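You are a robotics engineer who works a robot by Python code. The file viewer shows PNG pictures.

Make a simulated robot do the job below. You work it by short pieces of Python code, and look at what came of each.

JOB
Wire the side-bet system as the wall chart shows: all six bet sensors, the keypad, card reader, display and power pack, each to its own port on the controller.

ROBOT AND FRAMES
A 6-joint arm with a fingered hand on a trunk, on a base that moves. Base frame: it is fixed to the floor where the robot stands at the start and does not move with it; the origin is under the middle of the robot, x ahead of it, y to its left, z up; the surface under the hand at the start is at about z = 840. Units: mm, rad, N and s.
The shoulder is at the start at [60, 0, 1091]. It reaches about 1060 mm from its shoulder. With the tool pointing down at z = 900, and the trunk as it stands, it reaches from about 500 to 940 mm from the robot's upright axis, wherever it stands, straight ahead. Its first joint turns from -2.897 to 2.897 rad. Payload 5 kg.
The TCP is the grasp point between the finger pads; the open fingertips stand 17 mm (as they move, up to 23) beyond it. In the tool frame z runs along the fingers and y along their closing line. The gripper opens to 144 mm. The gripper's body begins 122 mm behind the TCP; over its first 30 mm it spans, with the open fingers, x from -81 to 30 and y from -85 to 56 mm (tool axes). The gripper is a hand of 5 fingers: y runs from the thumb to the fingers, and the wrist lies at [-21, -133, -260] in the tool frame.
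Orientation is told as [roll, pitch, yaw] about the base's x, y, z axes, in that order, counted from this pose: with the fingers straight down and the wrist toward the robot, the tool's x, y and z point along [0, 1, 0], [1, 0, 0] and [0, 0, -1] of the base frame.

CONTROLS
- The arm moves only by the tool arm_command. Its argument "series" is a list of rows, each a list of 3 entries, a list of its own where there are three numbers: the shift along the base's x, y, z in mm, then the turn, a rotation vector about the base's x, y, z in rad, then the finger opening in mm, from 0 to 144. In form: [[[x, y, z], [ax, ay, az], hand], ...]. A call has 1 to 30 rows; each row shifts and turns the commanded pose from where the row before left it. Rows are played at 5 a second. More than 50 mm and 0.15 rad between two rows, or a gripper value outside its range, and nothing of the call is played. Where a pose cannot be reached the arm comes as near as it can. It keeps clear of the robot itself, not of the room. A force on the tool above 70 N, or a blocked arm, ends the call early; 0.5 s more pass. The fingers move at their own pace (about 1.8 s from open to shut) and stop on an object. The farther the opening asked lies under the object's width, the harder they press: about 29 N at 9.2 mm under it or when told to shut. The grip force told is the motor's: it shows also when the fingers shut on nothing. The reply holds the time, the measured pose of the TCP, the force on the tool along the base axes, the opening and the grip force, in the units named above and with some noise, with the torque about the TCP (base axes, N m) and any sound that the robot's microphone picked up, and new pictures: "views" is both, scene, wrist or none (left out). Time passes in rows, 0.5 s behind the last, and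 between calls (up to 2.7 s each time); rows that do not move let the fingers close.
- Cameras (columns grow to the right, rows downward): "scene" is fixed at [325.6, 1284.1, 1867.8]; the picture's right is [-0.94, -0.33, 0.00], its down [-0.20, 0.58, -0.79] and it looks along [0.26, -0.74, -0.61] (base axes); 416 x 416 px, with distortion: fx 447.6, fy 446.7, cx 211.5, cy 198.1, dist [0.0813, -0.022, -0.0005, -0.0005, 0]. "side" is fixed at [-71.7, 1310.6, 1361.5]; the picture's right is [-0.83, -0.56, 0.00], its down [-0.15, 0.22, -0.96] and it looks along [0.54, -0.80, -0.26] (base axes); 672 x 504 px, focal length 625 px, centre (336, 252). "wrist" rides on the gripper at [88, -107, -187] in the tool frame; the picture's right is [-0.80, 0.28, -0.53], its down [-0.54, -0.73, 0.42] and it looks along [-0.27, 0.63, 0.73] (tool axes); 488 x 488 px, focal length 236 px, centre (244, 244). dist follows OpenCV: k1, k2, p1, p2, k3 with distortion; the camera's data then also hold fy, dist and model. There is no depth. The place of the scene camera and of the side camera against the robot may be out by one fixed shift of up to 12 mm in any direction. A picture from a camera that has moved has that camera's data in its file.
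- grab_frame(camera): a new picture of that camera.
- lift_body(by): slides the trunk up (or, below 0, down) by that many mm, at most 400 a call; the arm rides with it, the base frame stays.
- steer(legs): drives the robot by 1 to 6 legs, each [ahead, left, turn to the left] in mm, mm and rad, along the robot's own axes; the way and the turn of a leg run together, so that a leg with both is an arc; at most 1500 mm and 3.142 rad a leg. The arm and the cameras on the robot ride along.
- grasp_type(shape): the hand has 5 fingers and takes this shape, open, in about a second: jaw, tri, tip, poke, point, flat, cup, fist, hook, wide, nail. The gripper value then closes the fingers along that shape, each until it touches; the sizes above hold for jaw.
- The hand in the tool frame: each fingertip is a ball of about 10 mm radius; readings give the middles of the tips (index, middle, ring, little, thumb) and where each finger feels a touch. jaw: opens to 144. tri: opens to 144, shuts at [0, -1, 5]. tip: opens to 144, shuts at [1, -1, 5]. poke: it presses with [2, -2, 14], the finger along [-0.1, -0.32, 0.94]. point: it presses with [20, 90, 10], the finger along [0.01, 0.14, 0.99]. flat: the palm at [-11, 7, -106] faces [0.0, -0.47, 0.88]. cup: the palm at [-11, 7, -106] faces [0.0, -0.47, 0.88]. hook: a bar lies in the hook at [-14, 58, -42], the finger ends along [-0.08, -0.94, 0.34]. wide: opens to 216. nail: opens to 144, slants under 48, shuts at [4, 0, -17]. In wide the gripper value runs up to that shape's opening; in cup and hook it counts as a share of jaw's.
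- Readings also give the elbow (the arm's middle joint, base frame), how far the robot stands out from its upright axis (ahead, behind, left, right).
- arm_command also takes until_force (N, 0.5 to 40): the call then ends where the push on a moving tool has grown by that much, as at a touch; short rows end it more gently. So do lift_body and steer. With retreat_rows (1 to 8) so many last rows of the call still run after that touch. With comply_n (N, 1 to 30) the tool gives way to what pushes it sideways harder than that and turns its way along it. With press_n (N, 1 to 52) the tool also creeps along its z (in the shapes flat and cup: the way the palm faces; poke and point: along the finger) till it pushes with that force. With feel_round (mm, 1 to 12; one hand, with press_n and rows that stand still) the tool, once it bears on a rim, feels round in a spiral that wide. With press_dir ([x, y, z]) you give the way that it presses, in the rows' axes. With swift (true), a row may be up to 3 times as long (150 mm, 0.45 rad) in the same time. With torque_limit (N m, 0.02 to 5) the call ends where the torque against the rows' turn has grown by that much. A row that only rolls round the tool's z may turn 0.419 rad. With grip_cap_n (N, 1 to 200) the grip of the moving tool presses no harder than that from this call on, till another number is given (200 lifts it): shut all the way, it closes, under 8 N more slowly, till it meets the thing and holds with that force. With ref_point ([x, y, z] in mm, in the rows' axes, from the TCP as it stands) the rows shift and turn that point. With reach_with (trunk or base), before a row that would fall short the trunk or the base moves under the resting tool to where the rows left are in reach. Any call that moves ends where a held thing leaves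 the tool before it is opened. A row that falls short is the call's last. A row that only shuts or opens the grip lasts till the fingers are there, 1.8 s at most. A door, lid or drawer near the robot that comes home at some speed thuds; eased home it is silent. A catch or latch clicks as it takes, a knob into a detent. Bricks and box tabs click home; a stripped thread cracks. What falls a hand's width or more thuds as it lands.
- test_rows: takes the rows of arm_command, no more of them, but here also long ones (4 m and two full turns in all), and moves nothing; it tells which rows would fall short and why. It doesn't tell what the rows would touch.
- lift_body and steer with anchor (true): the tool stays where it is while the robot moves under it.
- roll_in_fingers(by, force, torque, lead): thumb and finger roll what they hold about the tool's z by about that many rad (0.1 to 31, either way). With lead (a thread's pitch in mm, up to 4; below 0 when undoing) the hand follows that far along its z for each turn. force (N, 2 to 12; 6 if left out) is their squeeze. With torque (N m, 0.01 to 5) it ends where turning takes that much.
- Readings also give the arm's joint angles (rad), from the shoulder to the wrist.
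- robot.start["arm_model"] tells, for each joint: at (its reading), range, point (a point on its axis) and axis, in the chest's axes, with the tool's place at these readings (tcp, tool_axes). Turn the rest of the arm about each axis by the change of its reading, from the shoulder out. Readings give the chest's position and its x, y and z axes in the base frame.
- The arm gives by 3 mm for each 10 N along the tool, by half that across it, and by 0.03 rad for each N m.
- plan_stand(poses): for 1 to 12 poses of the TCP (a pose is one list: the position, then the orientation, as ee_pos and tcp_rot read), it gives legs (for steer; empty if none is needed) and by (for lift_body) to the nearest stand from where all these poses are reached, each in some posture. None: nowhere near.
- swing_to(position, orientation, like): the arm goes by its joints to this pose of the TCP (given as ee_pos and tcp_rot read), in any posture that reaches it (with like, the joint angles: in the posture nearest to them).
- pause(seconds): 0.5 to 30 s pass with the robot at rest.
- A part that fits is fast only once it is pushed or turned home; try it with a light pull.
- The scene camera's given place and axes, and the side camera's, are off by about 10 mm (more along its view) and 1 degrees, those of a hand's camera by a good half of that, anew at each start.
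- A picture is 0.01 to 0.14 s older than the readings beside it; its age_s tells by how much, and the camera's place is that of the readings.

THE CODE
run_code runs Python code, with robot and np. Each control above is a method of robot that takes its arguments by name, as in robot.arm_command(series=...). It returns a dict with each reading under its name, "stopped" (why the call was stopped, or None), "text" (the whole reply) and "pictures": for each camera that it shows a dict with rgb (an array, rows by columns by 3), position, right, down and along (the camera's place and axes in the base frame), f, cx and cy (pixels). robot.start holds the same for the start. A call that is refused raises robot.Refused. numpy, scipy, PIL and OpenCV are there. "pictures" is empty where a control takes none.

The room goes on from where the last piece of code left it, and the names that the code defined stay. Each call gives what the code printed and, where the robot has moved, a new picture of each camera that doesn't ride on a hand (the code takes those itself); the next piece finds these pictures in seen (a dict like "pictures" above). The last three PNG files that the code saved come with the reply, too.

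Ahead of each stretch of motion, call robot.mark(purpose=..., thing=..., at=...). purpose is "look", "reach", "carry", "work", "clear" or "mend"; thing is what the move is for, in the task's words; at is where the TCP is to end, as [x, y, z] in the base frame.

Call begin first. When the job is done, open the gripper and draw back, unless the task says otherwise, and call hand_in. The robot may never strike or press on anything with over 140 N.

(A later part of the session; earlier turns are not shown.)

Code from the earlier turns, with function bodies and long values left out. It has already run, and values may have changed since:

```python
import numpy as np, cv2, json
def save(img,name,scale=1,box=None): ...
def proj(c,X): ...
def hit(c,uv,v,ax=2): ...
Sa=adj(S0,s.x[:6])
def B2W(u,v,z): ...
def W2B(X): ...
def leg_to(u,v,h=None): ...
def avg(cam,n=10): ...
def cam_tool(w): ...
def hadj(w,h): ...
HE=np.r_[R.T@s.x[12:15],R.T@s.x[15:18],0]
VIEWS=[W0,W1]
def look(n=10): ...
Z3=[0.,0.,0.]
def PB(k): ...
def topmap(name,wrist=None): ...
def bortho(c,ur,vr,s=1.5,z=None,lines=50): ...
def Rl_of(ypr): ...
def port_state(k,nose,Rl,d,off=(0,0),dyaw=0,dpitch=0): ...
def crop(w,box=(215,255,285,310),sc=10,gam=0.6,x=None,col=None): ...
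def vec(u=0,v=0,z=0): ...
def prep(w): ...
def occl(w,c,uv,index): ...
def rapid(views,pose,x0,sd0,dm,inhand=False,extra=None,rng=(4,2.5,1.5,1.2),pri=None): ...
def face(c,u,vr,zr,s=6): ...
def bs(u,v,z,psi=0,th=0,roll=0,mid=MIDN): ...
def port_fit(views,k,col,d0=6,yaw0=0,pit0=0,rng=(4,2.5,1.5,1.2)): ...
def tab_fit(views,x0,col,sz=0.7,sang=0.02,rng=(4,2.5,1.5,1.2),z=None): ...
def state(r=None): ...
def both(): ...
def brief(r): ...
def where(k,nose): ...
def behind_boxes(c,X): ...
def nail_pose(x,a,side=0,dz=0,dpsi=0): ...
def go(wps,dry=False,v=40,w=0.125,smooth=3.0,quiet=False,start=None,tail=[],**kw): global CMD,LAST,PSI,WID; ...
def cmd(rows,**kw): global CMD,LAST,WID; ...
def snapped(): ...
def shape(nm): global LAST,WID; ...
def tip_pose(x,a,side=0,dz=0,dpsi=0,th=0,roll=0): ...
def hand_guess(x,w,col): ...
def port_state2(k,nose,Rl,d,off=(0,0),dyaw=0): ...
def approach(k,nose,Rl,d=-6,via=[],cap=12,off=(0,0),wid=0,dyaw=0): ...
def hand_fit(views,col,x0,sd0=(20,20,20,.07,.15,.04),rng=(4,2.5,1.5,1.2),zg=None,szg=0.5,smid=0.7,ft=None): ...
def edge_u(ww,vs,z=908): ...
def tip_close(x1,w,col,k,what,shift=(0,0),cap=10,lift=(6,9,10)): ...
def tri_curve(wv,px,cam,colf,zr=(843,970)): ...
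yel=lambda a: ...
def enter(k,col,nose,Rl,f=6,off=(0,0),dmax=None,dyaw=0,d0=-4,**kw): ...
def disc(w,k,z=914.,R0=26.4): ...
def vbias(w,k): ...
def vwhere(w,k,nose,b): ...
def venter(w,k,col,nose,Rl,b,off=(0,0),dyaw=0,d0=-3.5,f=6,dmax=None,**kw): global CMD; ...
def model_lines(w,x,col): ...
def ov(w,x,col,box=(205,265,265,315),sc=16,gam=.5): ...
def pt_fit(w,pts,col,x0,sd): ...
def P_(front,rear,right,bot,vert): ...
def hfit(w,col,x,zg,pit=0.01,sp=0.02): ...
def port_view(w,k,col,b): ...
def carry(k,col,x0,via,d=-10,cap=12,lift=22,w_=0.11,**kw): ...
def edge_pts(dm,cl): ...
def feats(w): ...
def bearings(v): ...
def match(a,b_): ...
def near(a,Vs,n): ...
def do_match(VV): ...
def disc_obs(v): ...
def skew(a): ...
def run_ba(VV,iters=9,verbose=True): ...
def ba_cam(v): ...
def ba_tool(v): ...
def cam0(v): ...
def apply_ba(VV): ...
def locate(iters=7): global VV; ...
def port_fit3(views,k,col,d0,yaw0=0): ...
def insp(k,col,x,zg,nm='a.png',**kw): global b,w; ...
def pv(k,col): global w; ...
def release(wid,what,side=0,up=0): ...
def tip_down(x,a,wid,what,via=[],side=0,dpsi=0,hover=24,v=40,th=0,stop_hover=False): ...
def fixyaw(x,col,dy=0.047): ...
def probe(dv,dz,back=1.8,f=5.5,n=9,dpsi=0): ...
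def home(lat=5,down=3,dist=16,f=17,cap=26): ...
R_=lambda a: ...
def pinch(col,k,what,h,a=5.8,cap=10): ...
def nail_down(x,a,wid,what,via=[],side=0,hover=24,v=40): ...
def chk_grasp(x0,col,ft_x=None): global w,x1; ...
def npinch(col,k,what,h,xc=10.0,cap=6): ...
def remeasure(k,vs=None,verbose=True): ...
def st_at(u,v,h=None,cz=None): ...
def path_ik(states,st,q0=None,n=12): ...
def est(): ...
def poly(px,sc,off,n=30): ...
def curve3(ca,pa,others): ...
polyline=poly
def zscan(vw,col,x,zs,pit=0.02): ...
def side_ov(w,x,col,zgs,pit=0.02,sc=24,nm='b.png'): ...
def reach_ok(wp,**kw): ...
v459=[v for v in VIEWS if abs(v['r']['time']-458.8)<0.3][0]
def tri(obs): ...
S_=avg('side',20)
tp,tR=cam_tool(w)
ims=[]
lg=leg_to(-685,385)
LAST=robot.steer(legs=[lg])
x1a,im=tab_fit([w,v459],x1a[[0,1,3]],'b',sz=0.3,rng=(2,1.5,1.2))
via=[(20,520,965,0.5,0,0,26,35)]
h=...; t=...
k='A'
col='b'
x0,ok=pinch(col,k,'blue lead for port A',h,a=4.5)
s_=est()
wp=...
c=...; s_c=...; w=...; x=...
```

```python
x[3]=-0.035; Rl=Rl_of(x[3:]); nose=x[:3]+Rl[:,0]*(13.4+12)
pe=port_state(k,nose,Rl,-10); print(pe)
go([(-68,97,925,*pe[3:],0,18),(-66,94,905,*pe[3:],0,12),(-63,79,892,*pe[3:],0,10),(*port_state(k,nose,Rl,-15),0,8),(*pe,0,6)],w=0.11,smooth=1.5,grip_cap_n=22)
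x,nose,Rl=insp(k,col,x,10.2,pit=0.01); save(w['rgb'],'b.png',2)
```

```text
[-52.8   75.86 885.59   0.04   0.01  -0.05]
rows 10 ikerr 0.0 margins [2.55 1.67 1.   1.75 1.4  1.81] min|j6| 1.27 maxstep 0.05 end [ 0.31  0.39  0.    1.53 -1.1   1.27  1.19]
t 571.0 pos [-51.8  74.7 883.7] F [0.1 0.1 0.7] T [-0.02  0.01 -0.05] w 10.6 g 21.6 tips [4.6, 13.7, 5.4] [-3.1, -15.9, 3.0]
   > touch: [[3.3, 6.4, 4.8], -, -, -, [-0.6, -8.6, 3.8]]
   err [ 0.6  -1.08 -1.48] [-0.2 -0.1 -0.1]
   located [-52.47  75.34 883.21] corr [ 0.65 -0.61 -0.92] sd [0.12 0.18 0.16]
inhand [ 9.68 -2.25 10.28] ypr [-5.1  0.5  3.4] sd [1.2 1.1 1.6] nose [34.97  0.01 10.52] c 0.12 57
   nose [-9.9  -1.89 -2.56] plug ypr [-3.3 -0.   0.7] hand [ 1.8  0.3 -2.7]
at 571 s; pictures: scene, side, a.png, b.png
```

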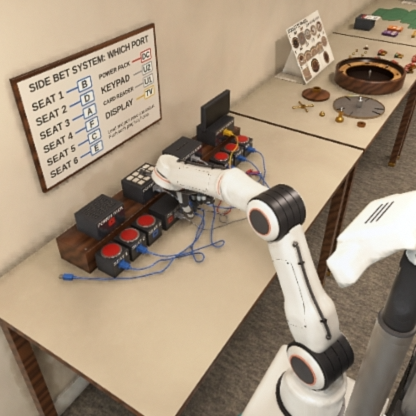

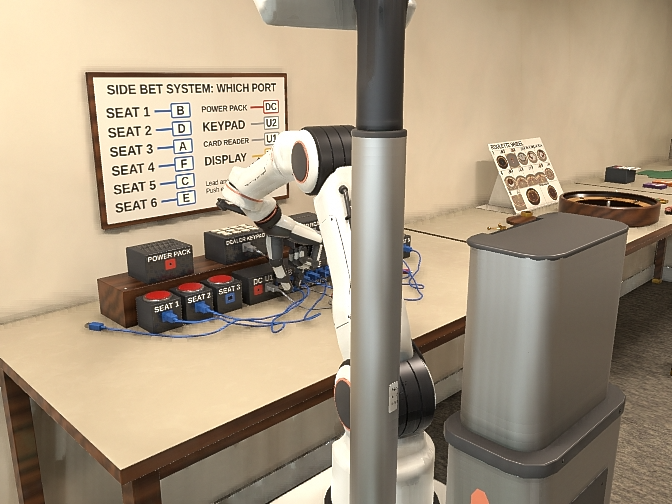

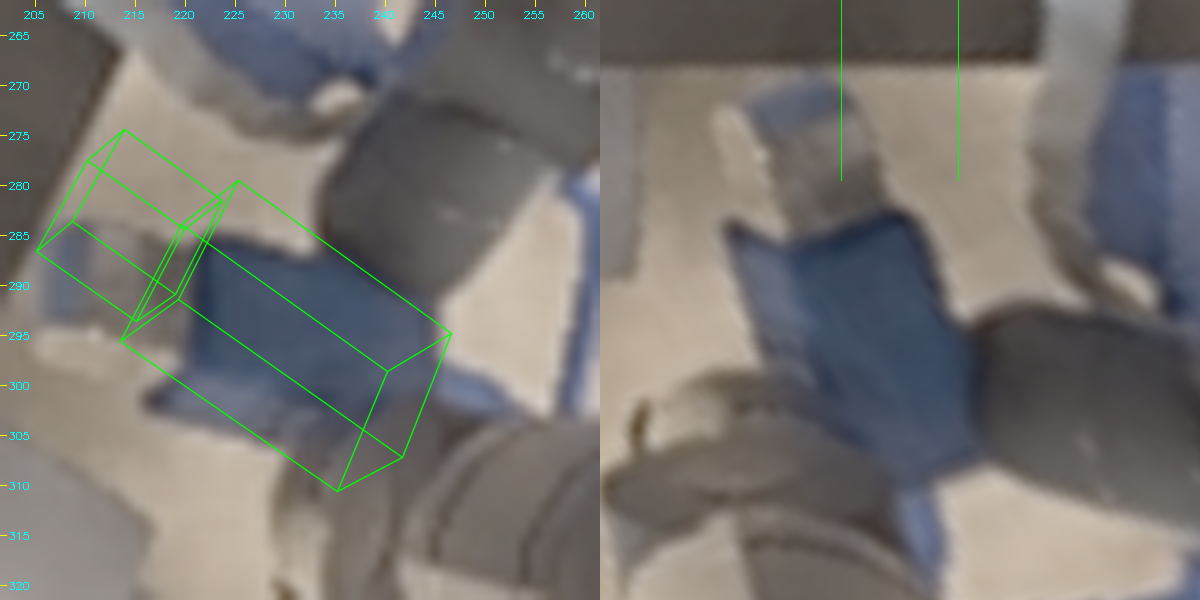

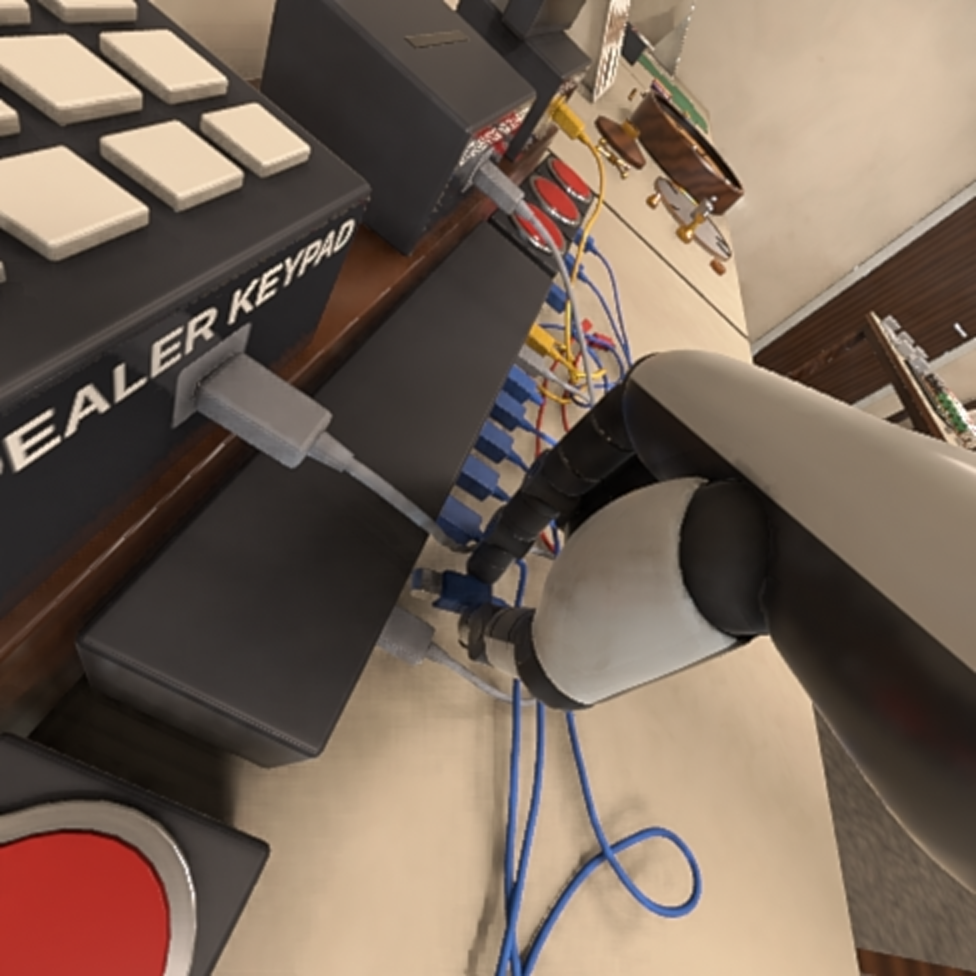

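```python
robot.mark(purpose='mend',thing='blue lead for port A',at=[float(q) for q in B2W(-56,46,925)])
s_=est()
go([(s_[0]-14,s_[1]+2,s_[2]+10,*s_[3:],0,8),(-85,78,930,*s_[3:],0,15),(-75,48,945,*s_[3:],0,15)],smooth=1.5,grip_cap_n=9)
w=look(); locate()
for y0 in(0.0,0.17,0.33):
    xx=x0.copy(); xx[3]=y0; xx[1]=-2-y0*10; xx,nn,RR,im=hfit(w,col,xx,10.2,pit=0.01)
save(crop(w,(195,255,275,325),10,.55),'a.png'); save(w['rgb'],'b.png',2)
```

```text
rows 9 ikerr 0.0 margins [2.49 1.67 0.99 1.76 1.52 1.81] min|j6| 1.27 maxstep 0.04 end [ 0.37  0.33  0.    1.47 -1.08  1.34  1.03]
t 573.2 pos [-75.1  48.4 943.1] F [ 0.   0.7 -0.5] T [-0.06  0.01  0.  ] w 10.5 g 9.0 tips [1.9, 13.8, 5.9] [-2.0, -18.1, 3.7]
   > touch: [[1.0, 7.0, 4.8], -, -, -, [-1.4, -9.1, 4.9]]
   err [ 0.1  -0.23 -1.45] [-0.2 -0.   0.1]
   located [-74.68  47.68 943.82] corr [ 0.48 -0.62  0.11] sd [0.13 0.16 0.18]
inhand [ 8.82 -2.49 10.14] ypr [-0.2  0.7  3.3] sd [0.9 1.  1.3] nose [34.22 -2.41 10.45] c 0.21 110
inhand [ 8.82 -2.49 10.14] ypr [-0.2  0.7  3.3] sd [0.9 1.  1.3] nose [34.22 -2.42 10.43] c 0.21 110
inhand [11.02 -3.22 10.33] ypr [27.1  0.5  3. ] sd [0.8 1.1 1.5] nose [ 33.63 -14.79  10.53] c 0.18 63
at 574 s; pictures: scene, side, a.png, b.png
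```

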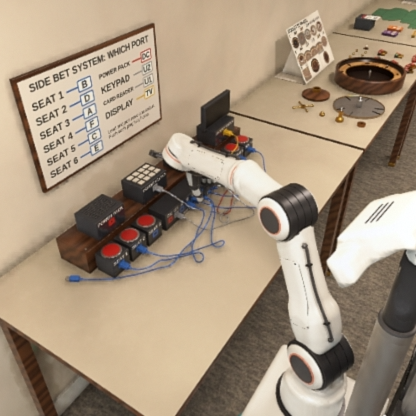

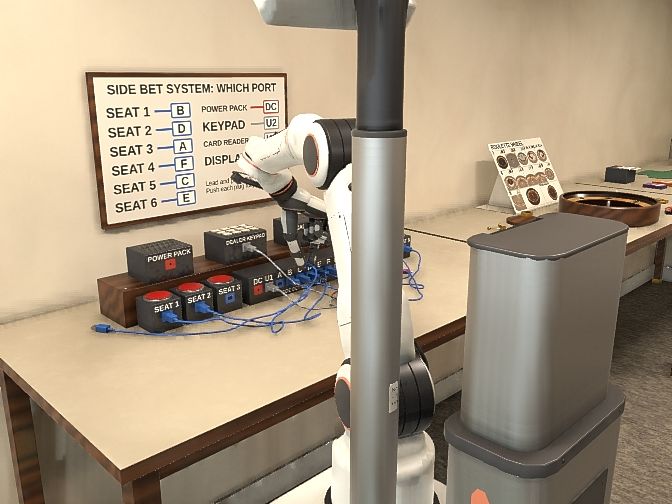

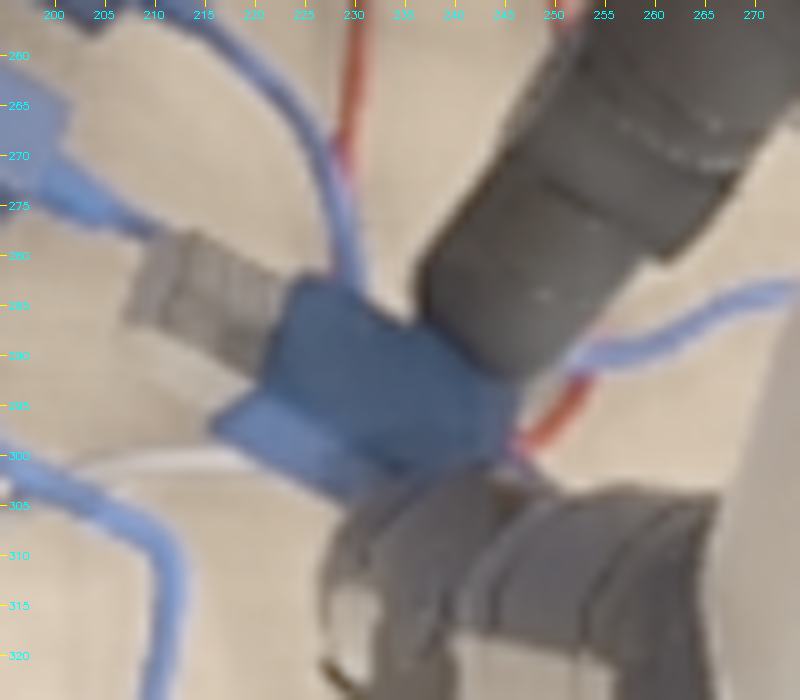

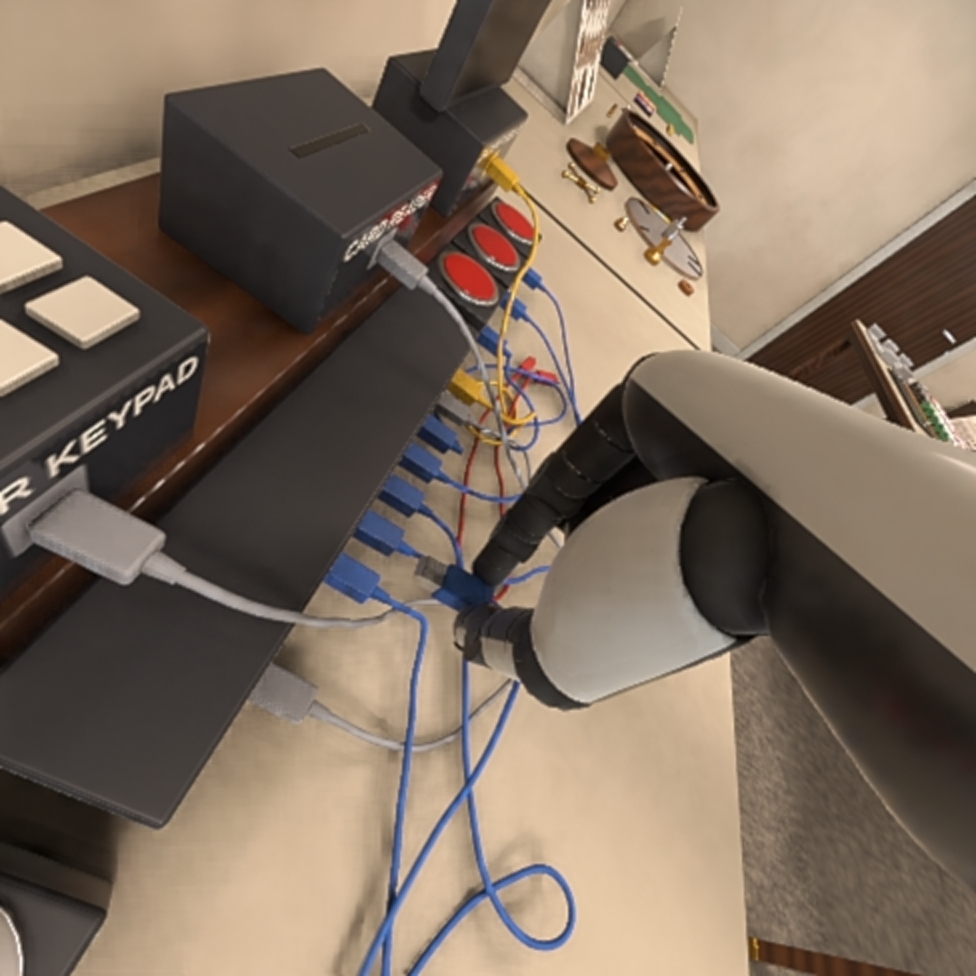

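```python
x,nose,Rl,im=hfit(w,col,x0,10.2,pit=0.01)
S_=avg('side',20); s_c=dict(Sa); s_c['rgb']=S_['rgb']; save(crop(s_c,(240,235,320,310),12,.7),'a.png')
v568=[v for v in VIEWS if abs(v['r']['time']-568.6)<0.3][0]
G_w=polyline([(185,578),(230,598),(280,614),(320,622),(355,623),(380,618),(400,606),(430,601)],2,(0,0),2)
G_2=polyline([(245,487),(290,513),(330,535),(370,553),(405,563),(430,560),(465,553)],2,(0,0))
curve3(hadj(w,HE),G_w,[(hadj(v568,HE),G_2)])
```

```text
inhand [ 8.82 -2.49 10.14] ypr [-0.2  0.7  3.3] sd [0.9 1.  1.3] nose [34.22 -2.41 10.44] c 0.21 110
[ 32. 113. 957.] [0.4]
[ 25. 112. 954.] [0.2]
[ 18. 111. 952.] [0.1]
[ 10. 106. 944.] [0.3]
[  1. 102. 936.] [0.]
[ -7.  96. 925.] [0.3]
[-16.  89. 915.] [0.2]
[-25.  79. 897.] [0.3]
[-36.  67. 878.] [0.3]
[-46.  53. 855.] [0.1]
[-54.  43. 842.] [1.2]
[-59.  36. 842.] [4.5]
[-63.  29. 842.] [7.2]
[-71.  22. 842.] [7.1]
[-80.  14. 842.] [6.8]
at 574 s; pictures: a.png
```

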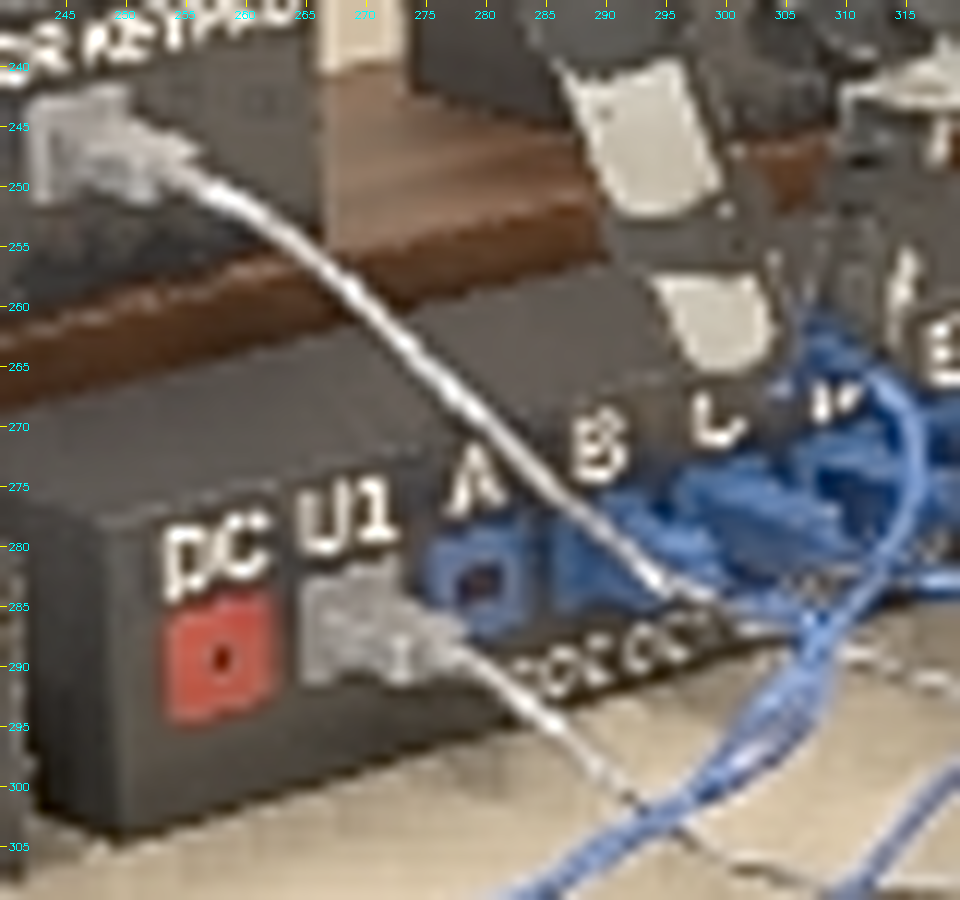

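```python
G_s=polyline([(200,188),(280,235),(360,300),(440,370),(520,450),(600,528),(665,588),(720,615),(790,632),(860,655),(950,685)],12,(240,235))
curve3(hadj(w,HE),G_w,[(s_c,G_s)])
print('B cord'); B_w=polyline([(385,597),(415,615),(423,635),(417,680),(408,745),(400,820)],2,(0,0),1)
B_s=polyline([(720,598),(790,607),(820,630),(770,700),(700,780),(650,815),(540,890)],12,(240,235)); curve3(hadj(w,HE),B_w,[(s_c,B_s)])
```

```text
[ 32. 114. 958.] [0.1]
[ 25. 112. 956.] [0.1]
[ 18. 111. 953.] [0.1]
[ 10. 108. 949.] [0.1]
[  1. 104. 943.] [0.1]
[ -6.  99. 936.] [0.1]
[-15.  94. 927.] [0.1]
[-22.  86. 916.] [0.1]
[-32.  77. 902.] [0.1]
[-39.  67. 889.] [0.1]
[-47.  58. 878.] [0.]
[-52.  49. 872.] [0.1]
[-56.  42. 869.] [0.1]
[-65.  34. 866.] [0.1]
[-74.  25. 861.] [0.1]
B cord
[-45.  44. 873.] [0.1]
[-65.  46. 877.] [0.2]
[-73.  55. 881.] [0.]
[-85.  73. 864.] [0.1]
[-97. 103. 858.] [0.1]
[-108.  135.  857.] [0.]
at 574 s; pictures: none, as the robot has not moved
```

```python
robot.mark(purpose='carry',thing='blue lead for port A',at=[float(q) for q in B2W(-52,76,886)])
x[3]=0.0; Rl=Rl_of(x[3:]); nose=x[:3]+Rl[:,0]*(13.4+12)
pe=port_state(k,nose,Rl,-9); print(pe)
go([(-52,60,938,*pe[3:],0,14),(-50,64,905,*pe[3:],0,12),(pe[0],pe[1]-1,892,*pe[3:],0,8),(*pe,0,5)],w=0.11,smooth=1.5,grip_cap_n=13)
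x,nose,Rl=insp(k,col,x,10.2,pit=0.01); save(w['rgb'],'b.png',2)
```

```text
[-50.89  75.93 885.63   0.     0.01  -0.06]
rows 10 ikerr 0.0 margins [2.5  1.65 1.05 1.74 1.48 1.78] min|j6| 1.3 maxstep 0.03 end [ 0.3   0.41  0.    1.51 -1.12  1.3   1.22]
t 576.1 pos [-50.6  77.1 884.3] F [-0.2 -0.2 -0.4] T [ 0.06  0.02 -0.01] w 8.9 g 12.8 tips [0.9, 14.3, 6.1] [-0.7, -17.0, 4.3]
   > touch: [[0.3, 7.3, 5.9], -, -, -, [-0.8, -9.2, 5.3]]
   err [ 1.15 -0.27 -1.32] [0.3 0.3 0.1]
   located [-50.54  75.5  884.26] corr [-1.13  0.22  0.35] sd [0.12 0.16 0.14]
inhand [ 7.76 -1.93 10.27] ypr [3.2 0.4 3.7] sd [1.  1.1 1.6] nose [33.12 -3.36 10.45] c 0.14 76
   nose [-9.73  0.71 -1.29] plug ypr [ 3.7 -0.3  0.4] hand [ 0.4  0.9 -3.2]
at 576 s; pictures: scene, side, a.png, b.png
```

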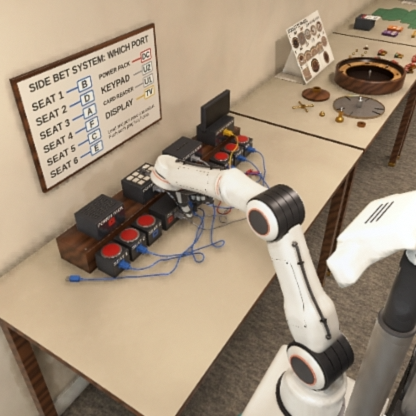

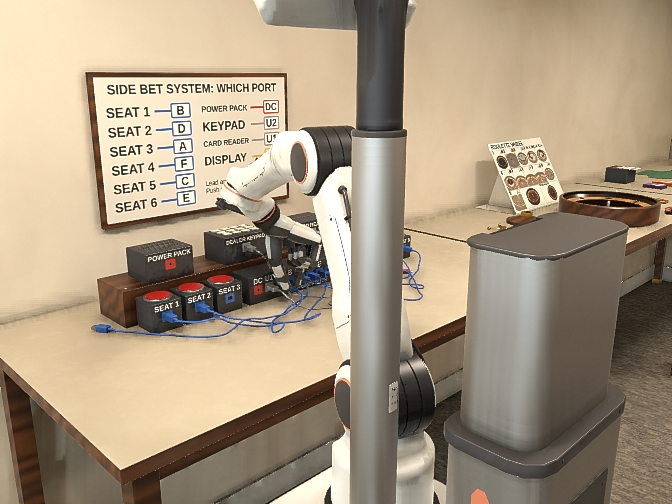

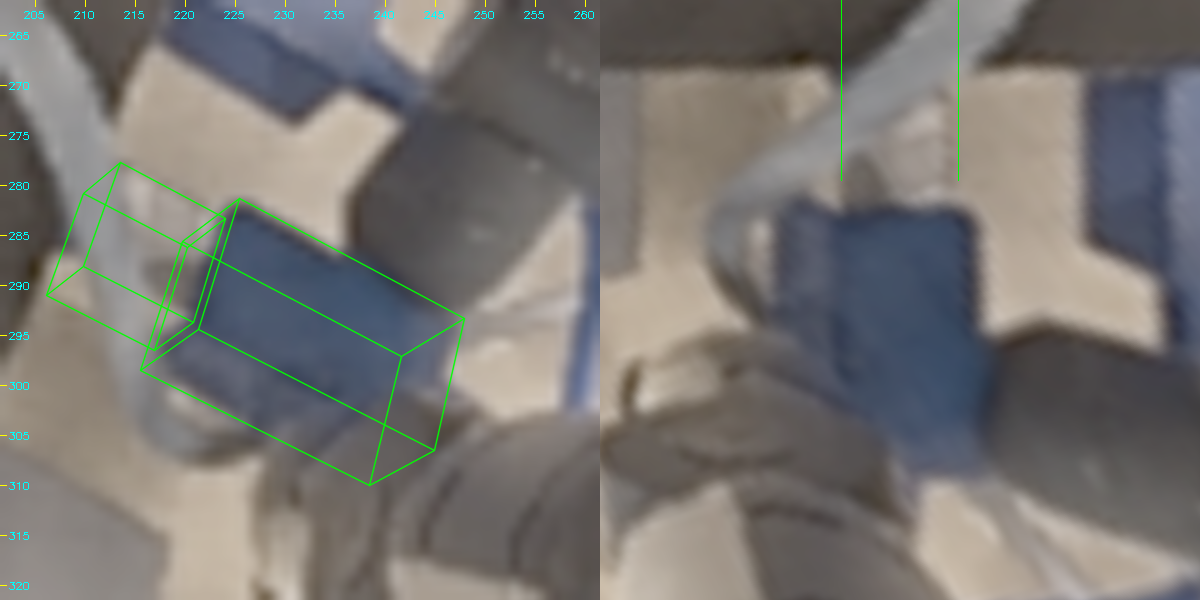

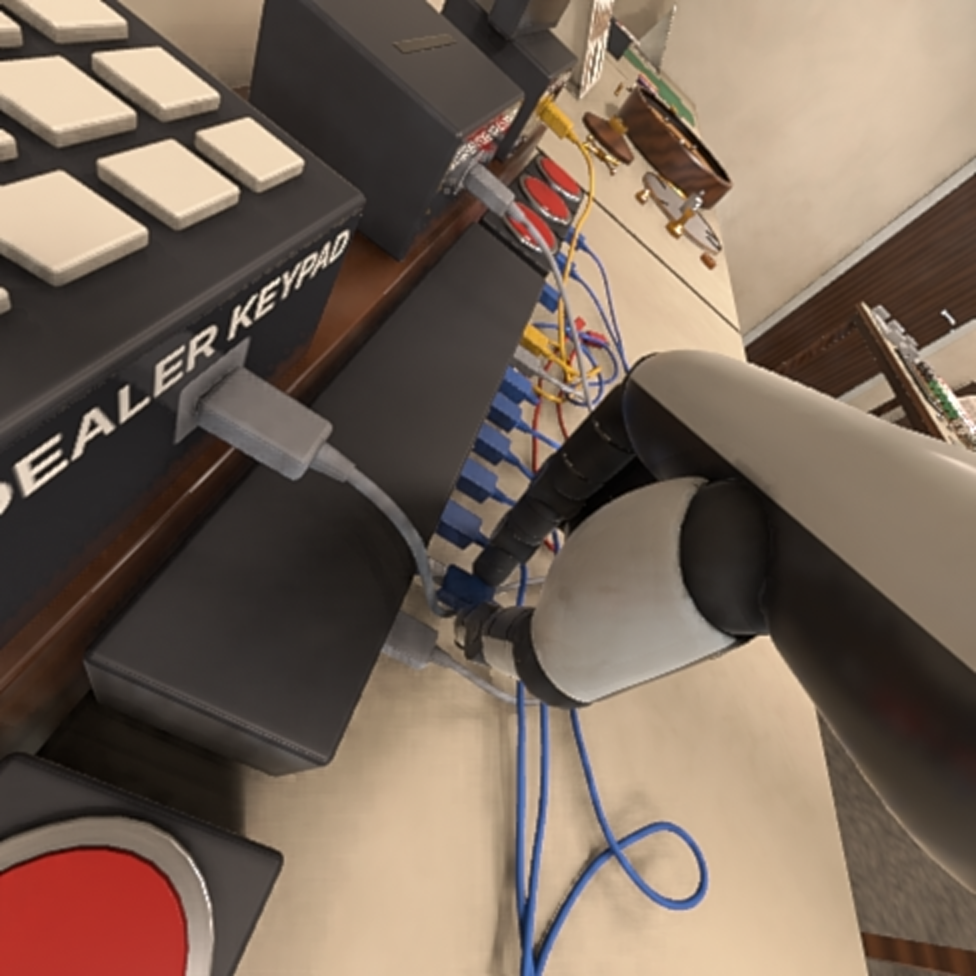

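```python
x[3]=0.04; x[1]=-2.2; Rl=Rl_of(x[3:]); nose=x[:3]+Rl[:,0]*25.4; print(vwhere(w,k,nose,np.zeros(2)))
venter(w,k,col,nose,Rl,(0,0),off=(0.6,0.5),dyaw=0.025,d0=-4.5,f=5,grip_cap_n=13)
x,nose,Rl=insp(k,col,x,10.2,pit=0.01)
```

```text
[-9.71  0.56 -1.28]
t 578.1 pos [-41.4  77.3 886.2] F [-1.6  0.4  0.2] T [ 0.    0.   -0.03] w 8.9 g 12.6 tips [0.9, 14.3, 6.1] [-0.7, -17.0, 4.3]
   > touch: [[1.1, 8.2, 5.3], -, -, -, [-1.3, -9.1, 4.6]]
   > stopped in row 7: the force on the tool changed by as much as was asked; the commanded pose now lies on the row's line, as far along as the tool got
   located [-41.05  76.13 886.23] corr [ 0.6  -0.11 -0.12] sd [0.12 0.15 0.14]
inhand [ 8.11 -2.53 10.26] ypr [0.2 0.5 3.4] sd [1.5 1.1 1.6] nose [33.51 -2.6  10.47] c 0.11 50
   nose [ 0.13 -0.43  0.43] plug ypr [-1.   0.  -0.2] hand [-1.1  0.5 -3.7]
at 578 s; pictures: scene, side, a.png
```

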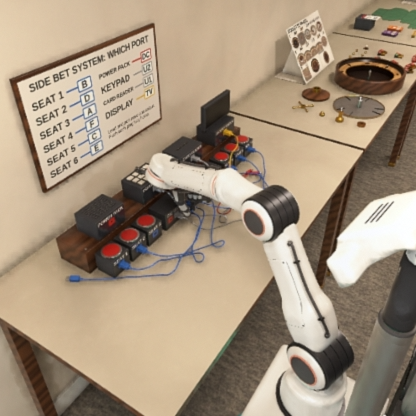

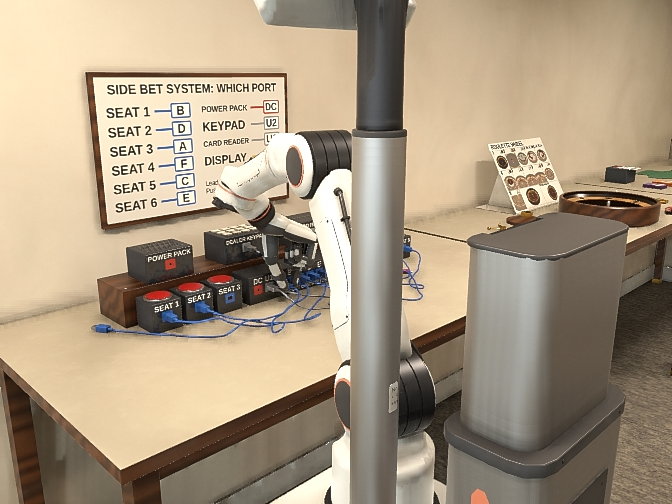

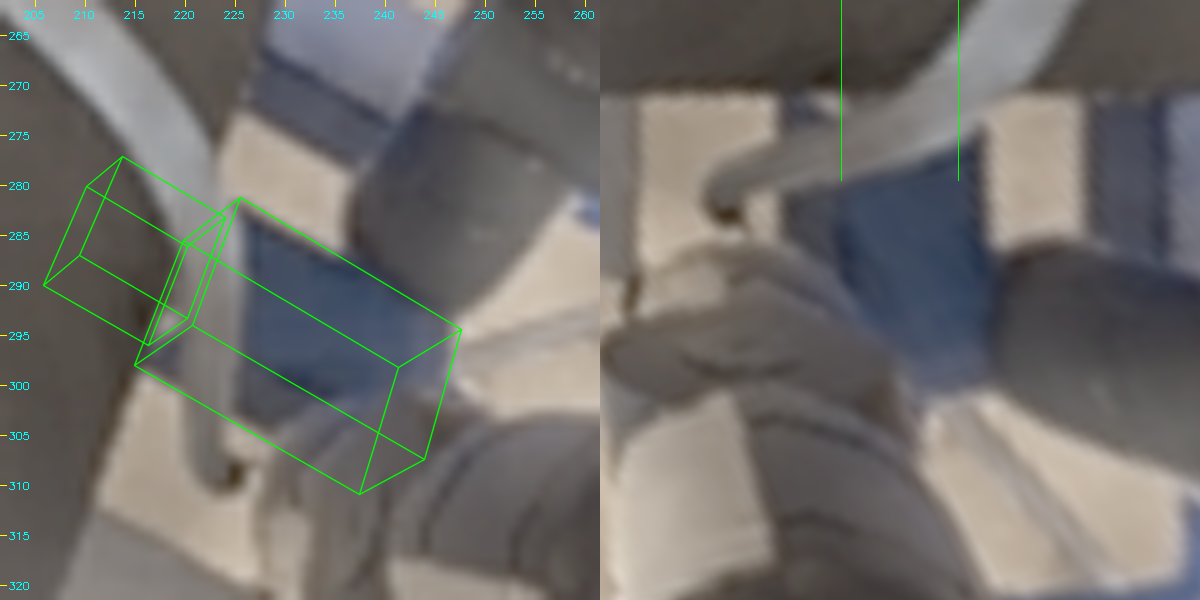

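```python
cmd([[vec(-0.2,1.5,0.2),Z3,0.],[vec(0.3,1.9,0.2),Z3,0.]]+[[vec(1.2,0,0),Z3,0.]]*8,until_force=7,grip_cap_n=16)
pv(k,col); print(LAST['touch'])
```

```text
t 579.9 pos [-41.6  80.1 886.9] F [-3.1 -2.3  0.2] T [-0.    0.05 -0.1 ] w 8.7 g 15.9 tips [1.8, 14.8, 5.5] [-0.4, -15.4, 3.7]
   > touch: [[1.7, 8.4, 6.1], -, -, -, [-0.7, -7.5, 4.6]]
   > stopped in row 6: the force on the tool changed by as much as was asked; the commanded pose now lies on the row's line, as far along as the tool got
   located [-41.29  78.87 886.57] corr [ 1.33  0.66 -1.3 ] sd [0.11 0.15 0.13]
[[1.7, 8.4, 6.1], None, None, None, [-0.7, -7.5, 4.6]]
at 580 s; pictures: scene, side, a.png
```

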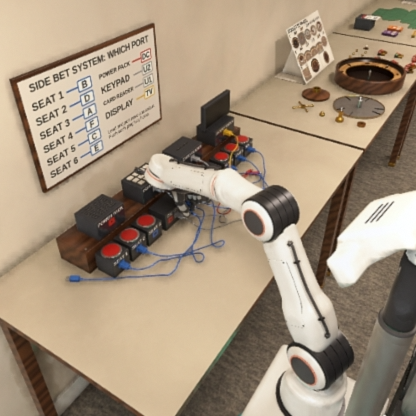

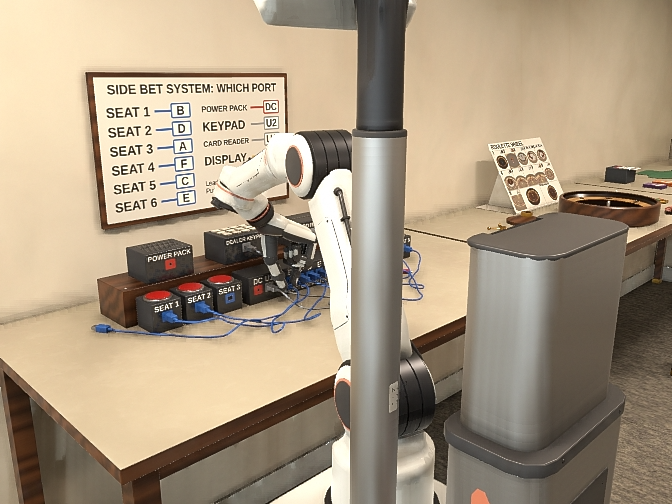

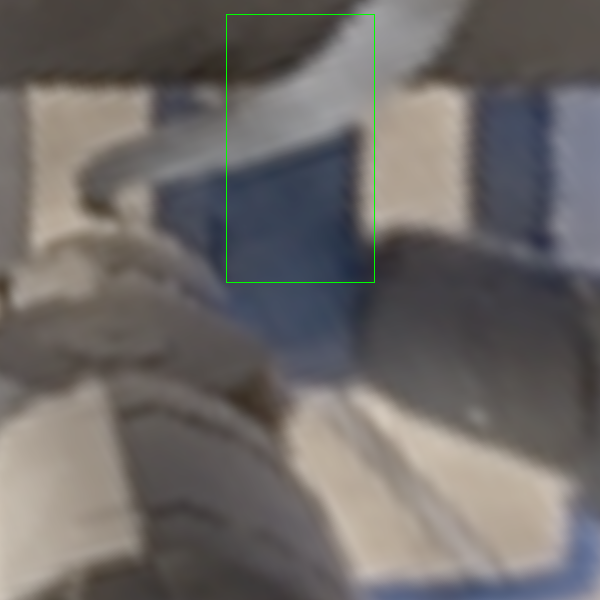

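```python
c,s_c=topmap('')
save(np.hstack([bortho(c,(-220,160),(280,580),s=2.3),bortho(s_c,(-220,160),(280,580),s=2.3)]),'b.png')
g0=W2B(hit(s_c,(100.5,328.5),848)); print(g0)
x1b,im2=tab_fit([c,s_c],(g0[0],g0[1],np.radians(32)),'b',sz=0.3,rng=(2,1.5,1.2)); save(im2,'a.png')
```

```text
[ 87.77 489.1  848.  ]
b table [ 87.34 485.23 847.76] psi 30.1 p/r [-0.4 -1.3] sd [0.43 0.27 0.23] c 0.19 265
at 580 s; pictures: b.png, a.png
```

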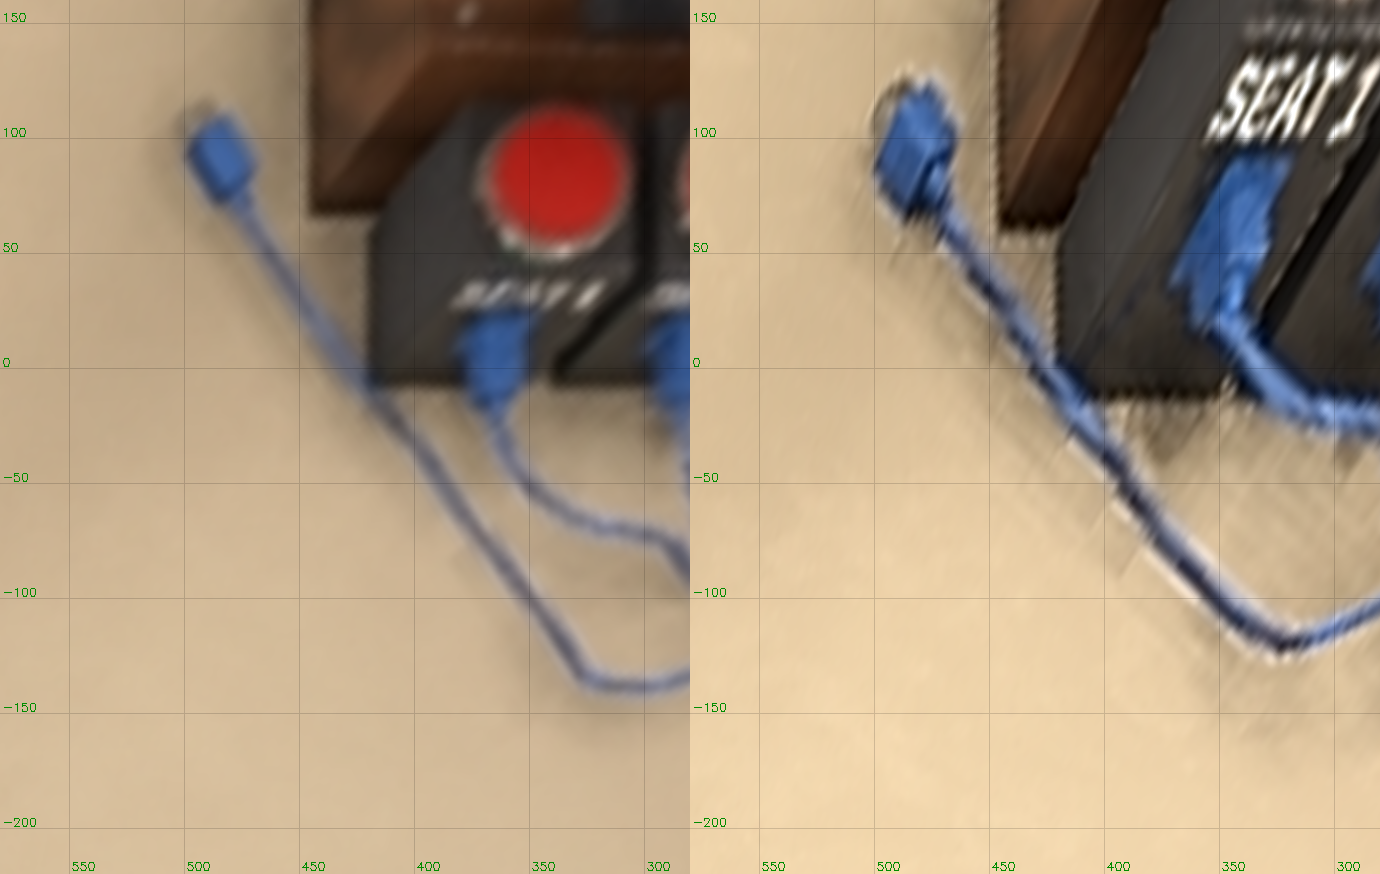

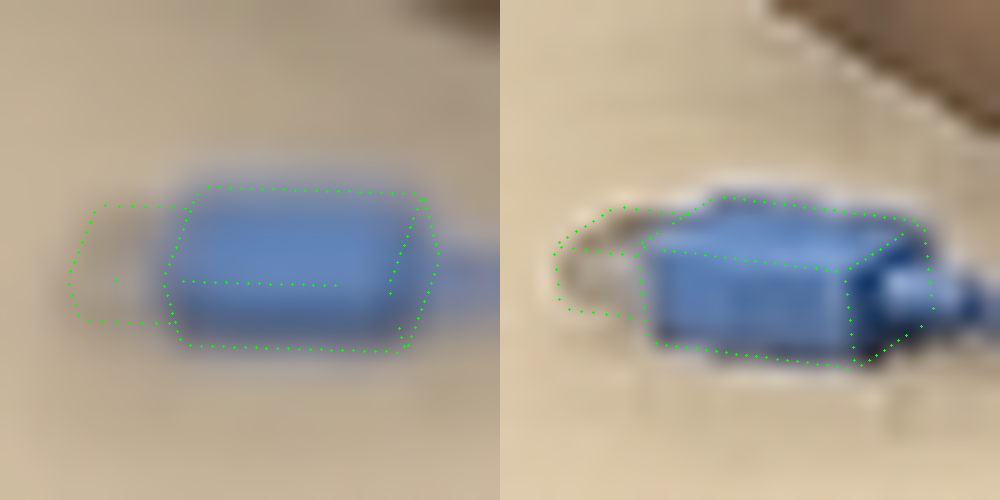

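```python
k='S3'
robot.mark(purpose='carry',thing='blue lead for seat 3',at=[float(q) for q in B2W(-52,223,886)])
x=np.array([8.3,-2.3,10.25,0.02,0.01,0.06]); Rl=Rl_of(x[3:]); nose=x[:3]+Rl[:,0]*25.4
pe=port_state(k,nose,Rl,-10); s_=est()
go([(s_[0]-10,s_[1]-1,s_[2]+1,*s_[3:],0,7),(-66,76,905,*s_[3:],0,12),(-90,90,935,*pe[3:],0,20),(-100,190,930,*pe[3:],0,30),(*port_state(k,nose,Rl,-26),0,20),(*pe,0,8)],w=0.11,smooth=2,grip_cap_n=11)
x,nose,Rl=insp(k,col,x,10.2,pit=0.01); save(w['rgb'],'b.png',2)
```

```text
rows 16 ikerr 0.0 margins [2.56 1.62 0.87 1.68 1.35 1.62] min|j6| 1.35 maxstep 0.05 end [ 0.04  0.34  0.    1.6  -1.18  1.51  1.37]
t 583.3 pos [-50.2 227.7 885.1] F [-0.2 -0.1  0.2] T [-0.02  0.03  0.01] w 8.8 g 10.9 tips [1.8, 14.8, 5.5] [-1.0, -16.9, 4.2]
   > touch: [[2.4, 7.8, 5.2], -, -, -, [0.6, -8.6, 4.9]]
   err [ 1.47  2.78 -0.1 ] [ 0.5 -0.1 -0.1]
   located [-49.57 225.05 885.15] corr [ 0.86 -0.64 -0.62] sd [0.15 0.24 0.21]
inhand [ 9.12 -2.09 10.21] ypr [-0.7  0.7  3.4] sd [1.  1.1 1.5] nose [34.52 -1.76 10.5 ] c 0.12 80
   nose [-7.26  0.88 -0.56] plug ypr [-1.4  0.  -0.2] hand [-0.7  0.6 -3.6]
at 583 s; pictures: scene, side, a.png, b.png
```

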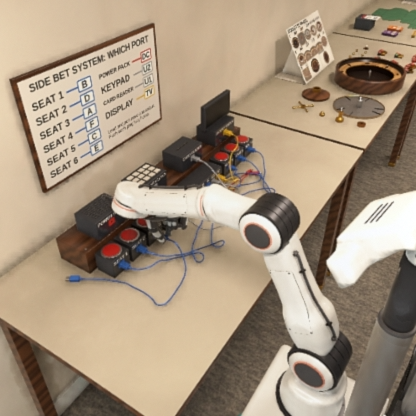

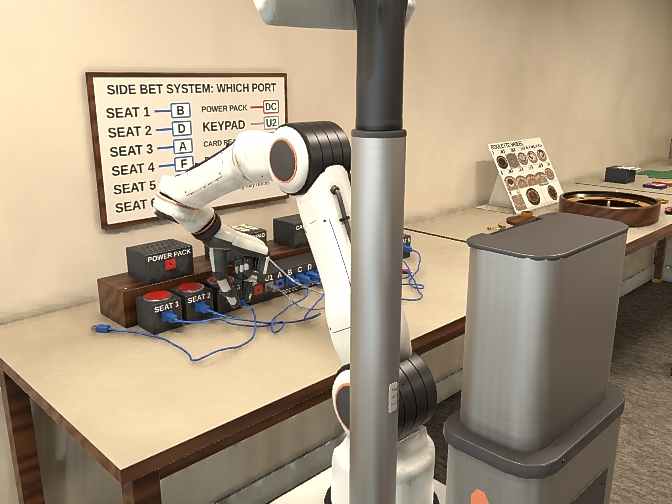

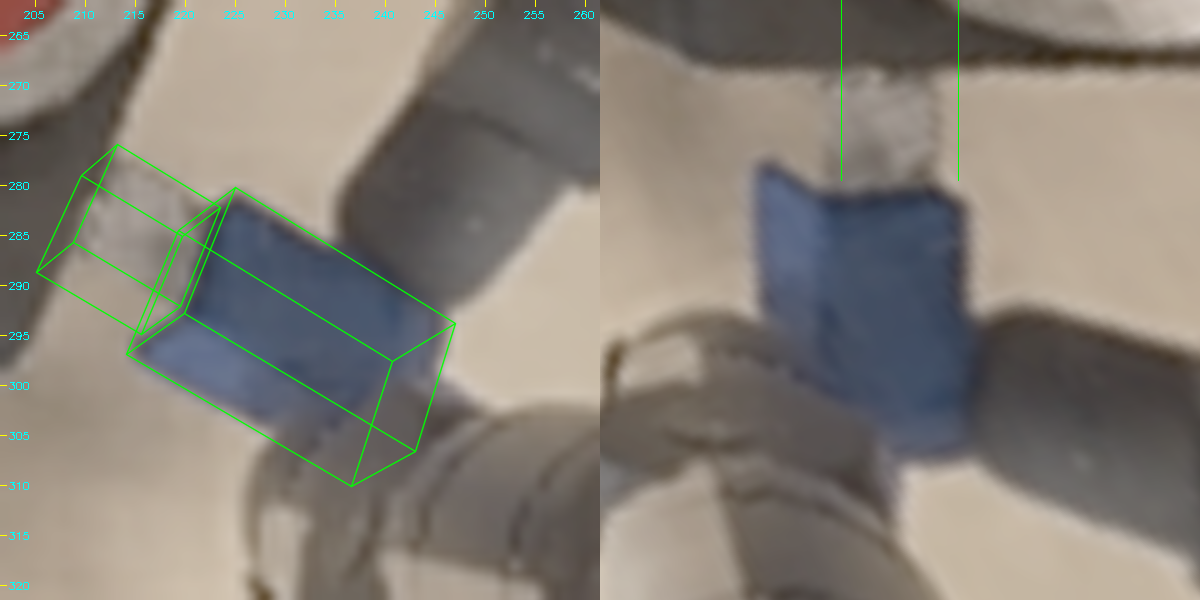

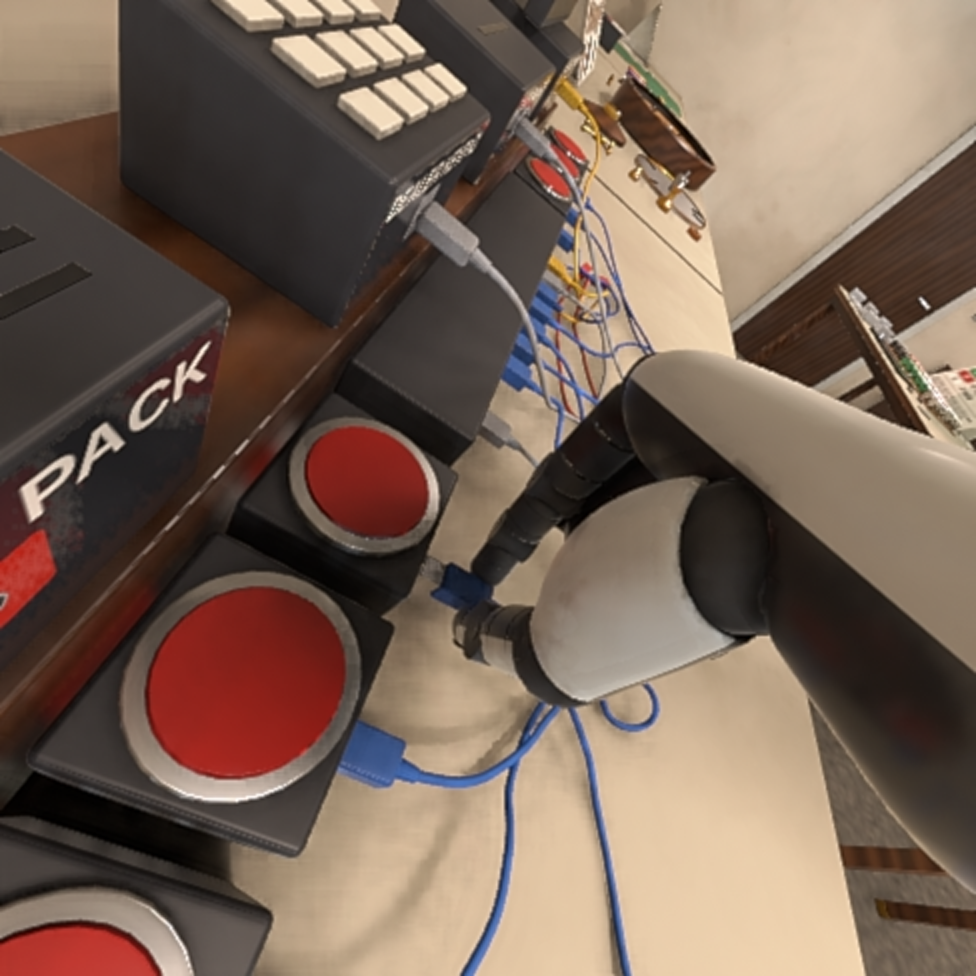

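```python
x,nose,Rl=fixyaw(x,col,0.04)
venter(w,k,col,nose,Rl,(0,0),off=(1.15,0.4),dyaw=0.012,d0=-4.5,f=6,grip_cap_n=12)
x,nose,Rl=insp(k,col,x,10.2,pit=0.01)
```

```text
t 585.9 pos [-36.  226.5 885.7] F [-1.9 -0.   0.4] T [-0.    0.02  0.  ] w 9.6 g 12.0 tips [1.8, 14.8, 5.5] [-1.0, -16.9, 4.2]
   > touch: [[0.8, 7.7, 5.2], -, -, -, [0.3, -7.9, 5.0]]
   > stopped in row 10: the force on the tool changed by as much as was asked; the commanded pose now lies on the row's line, as far along as the tool got
   located [-35.91 224.68 886.04] corr [1.87 0.48 0.56] sd [0.15 0.22 0.2 ]
inhand [ 8.24 -1.97 10.25] ypr [-0.1  0.5  3. ] sd [1.9 1.1 1.5] nose [33.64 -1.91 10.48] c 0.04 32
   nose [5.59 0.43 0.56] plug ypr [-1.3 -0.4 -0.4] hand [-1.2  0.9 -3.3]
at 586 s; pictures: scene, side, a.png
```

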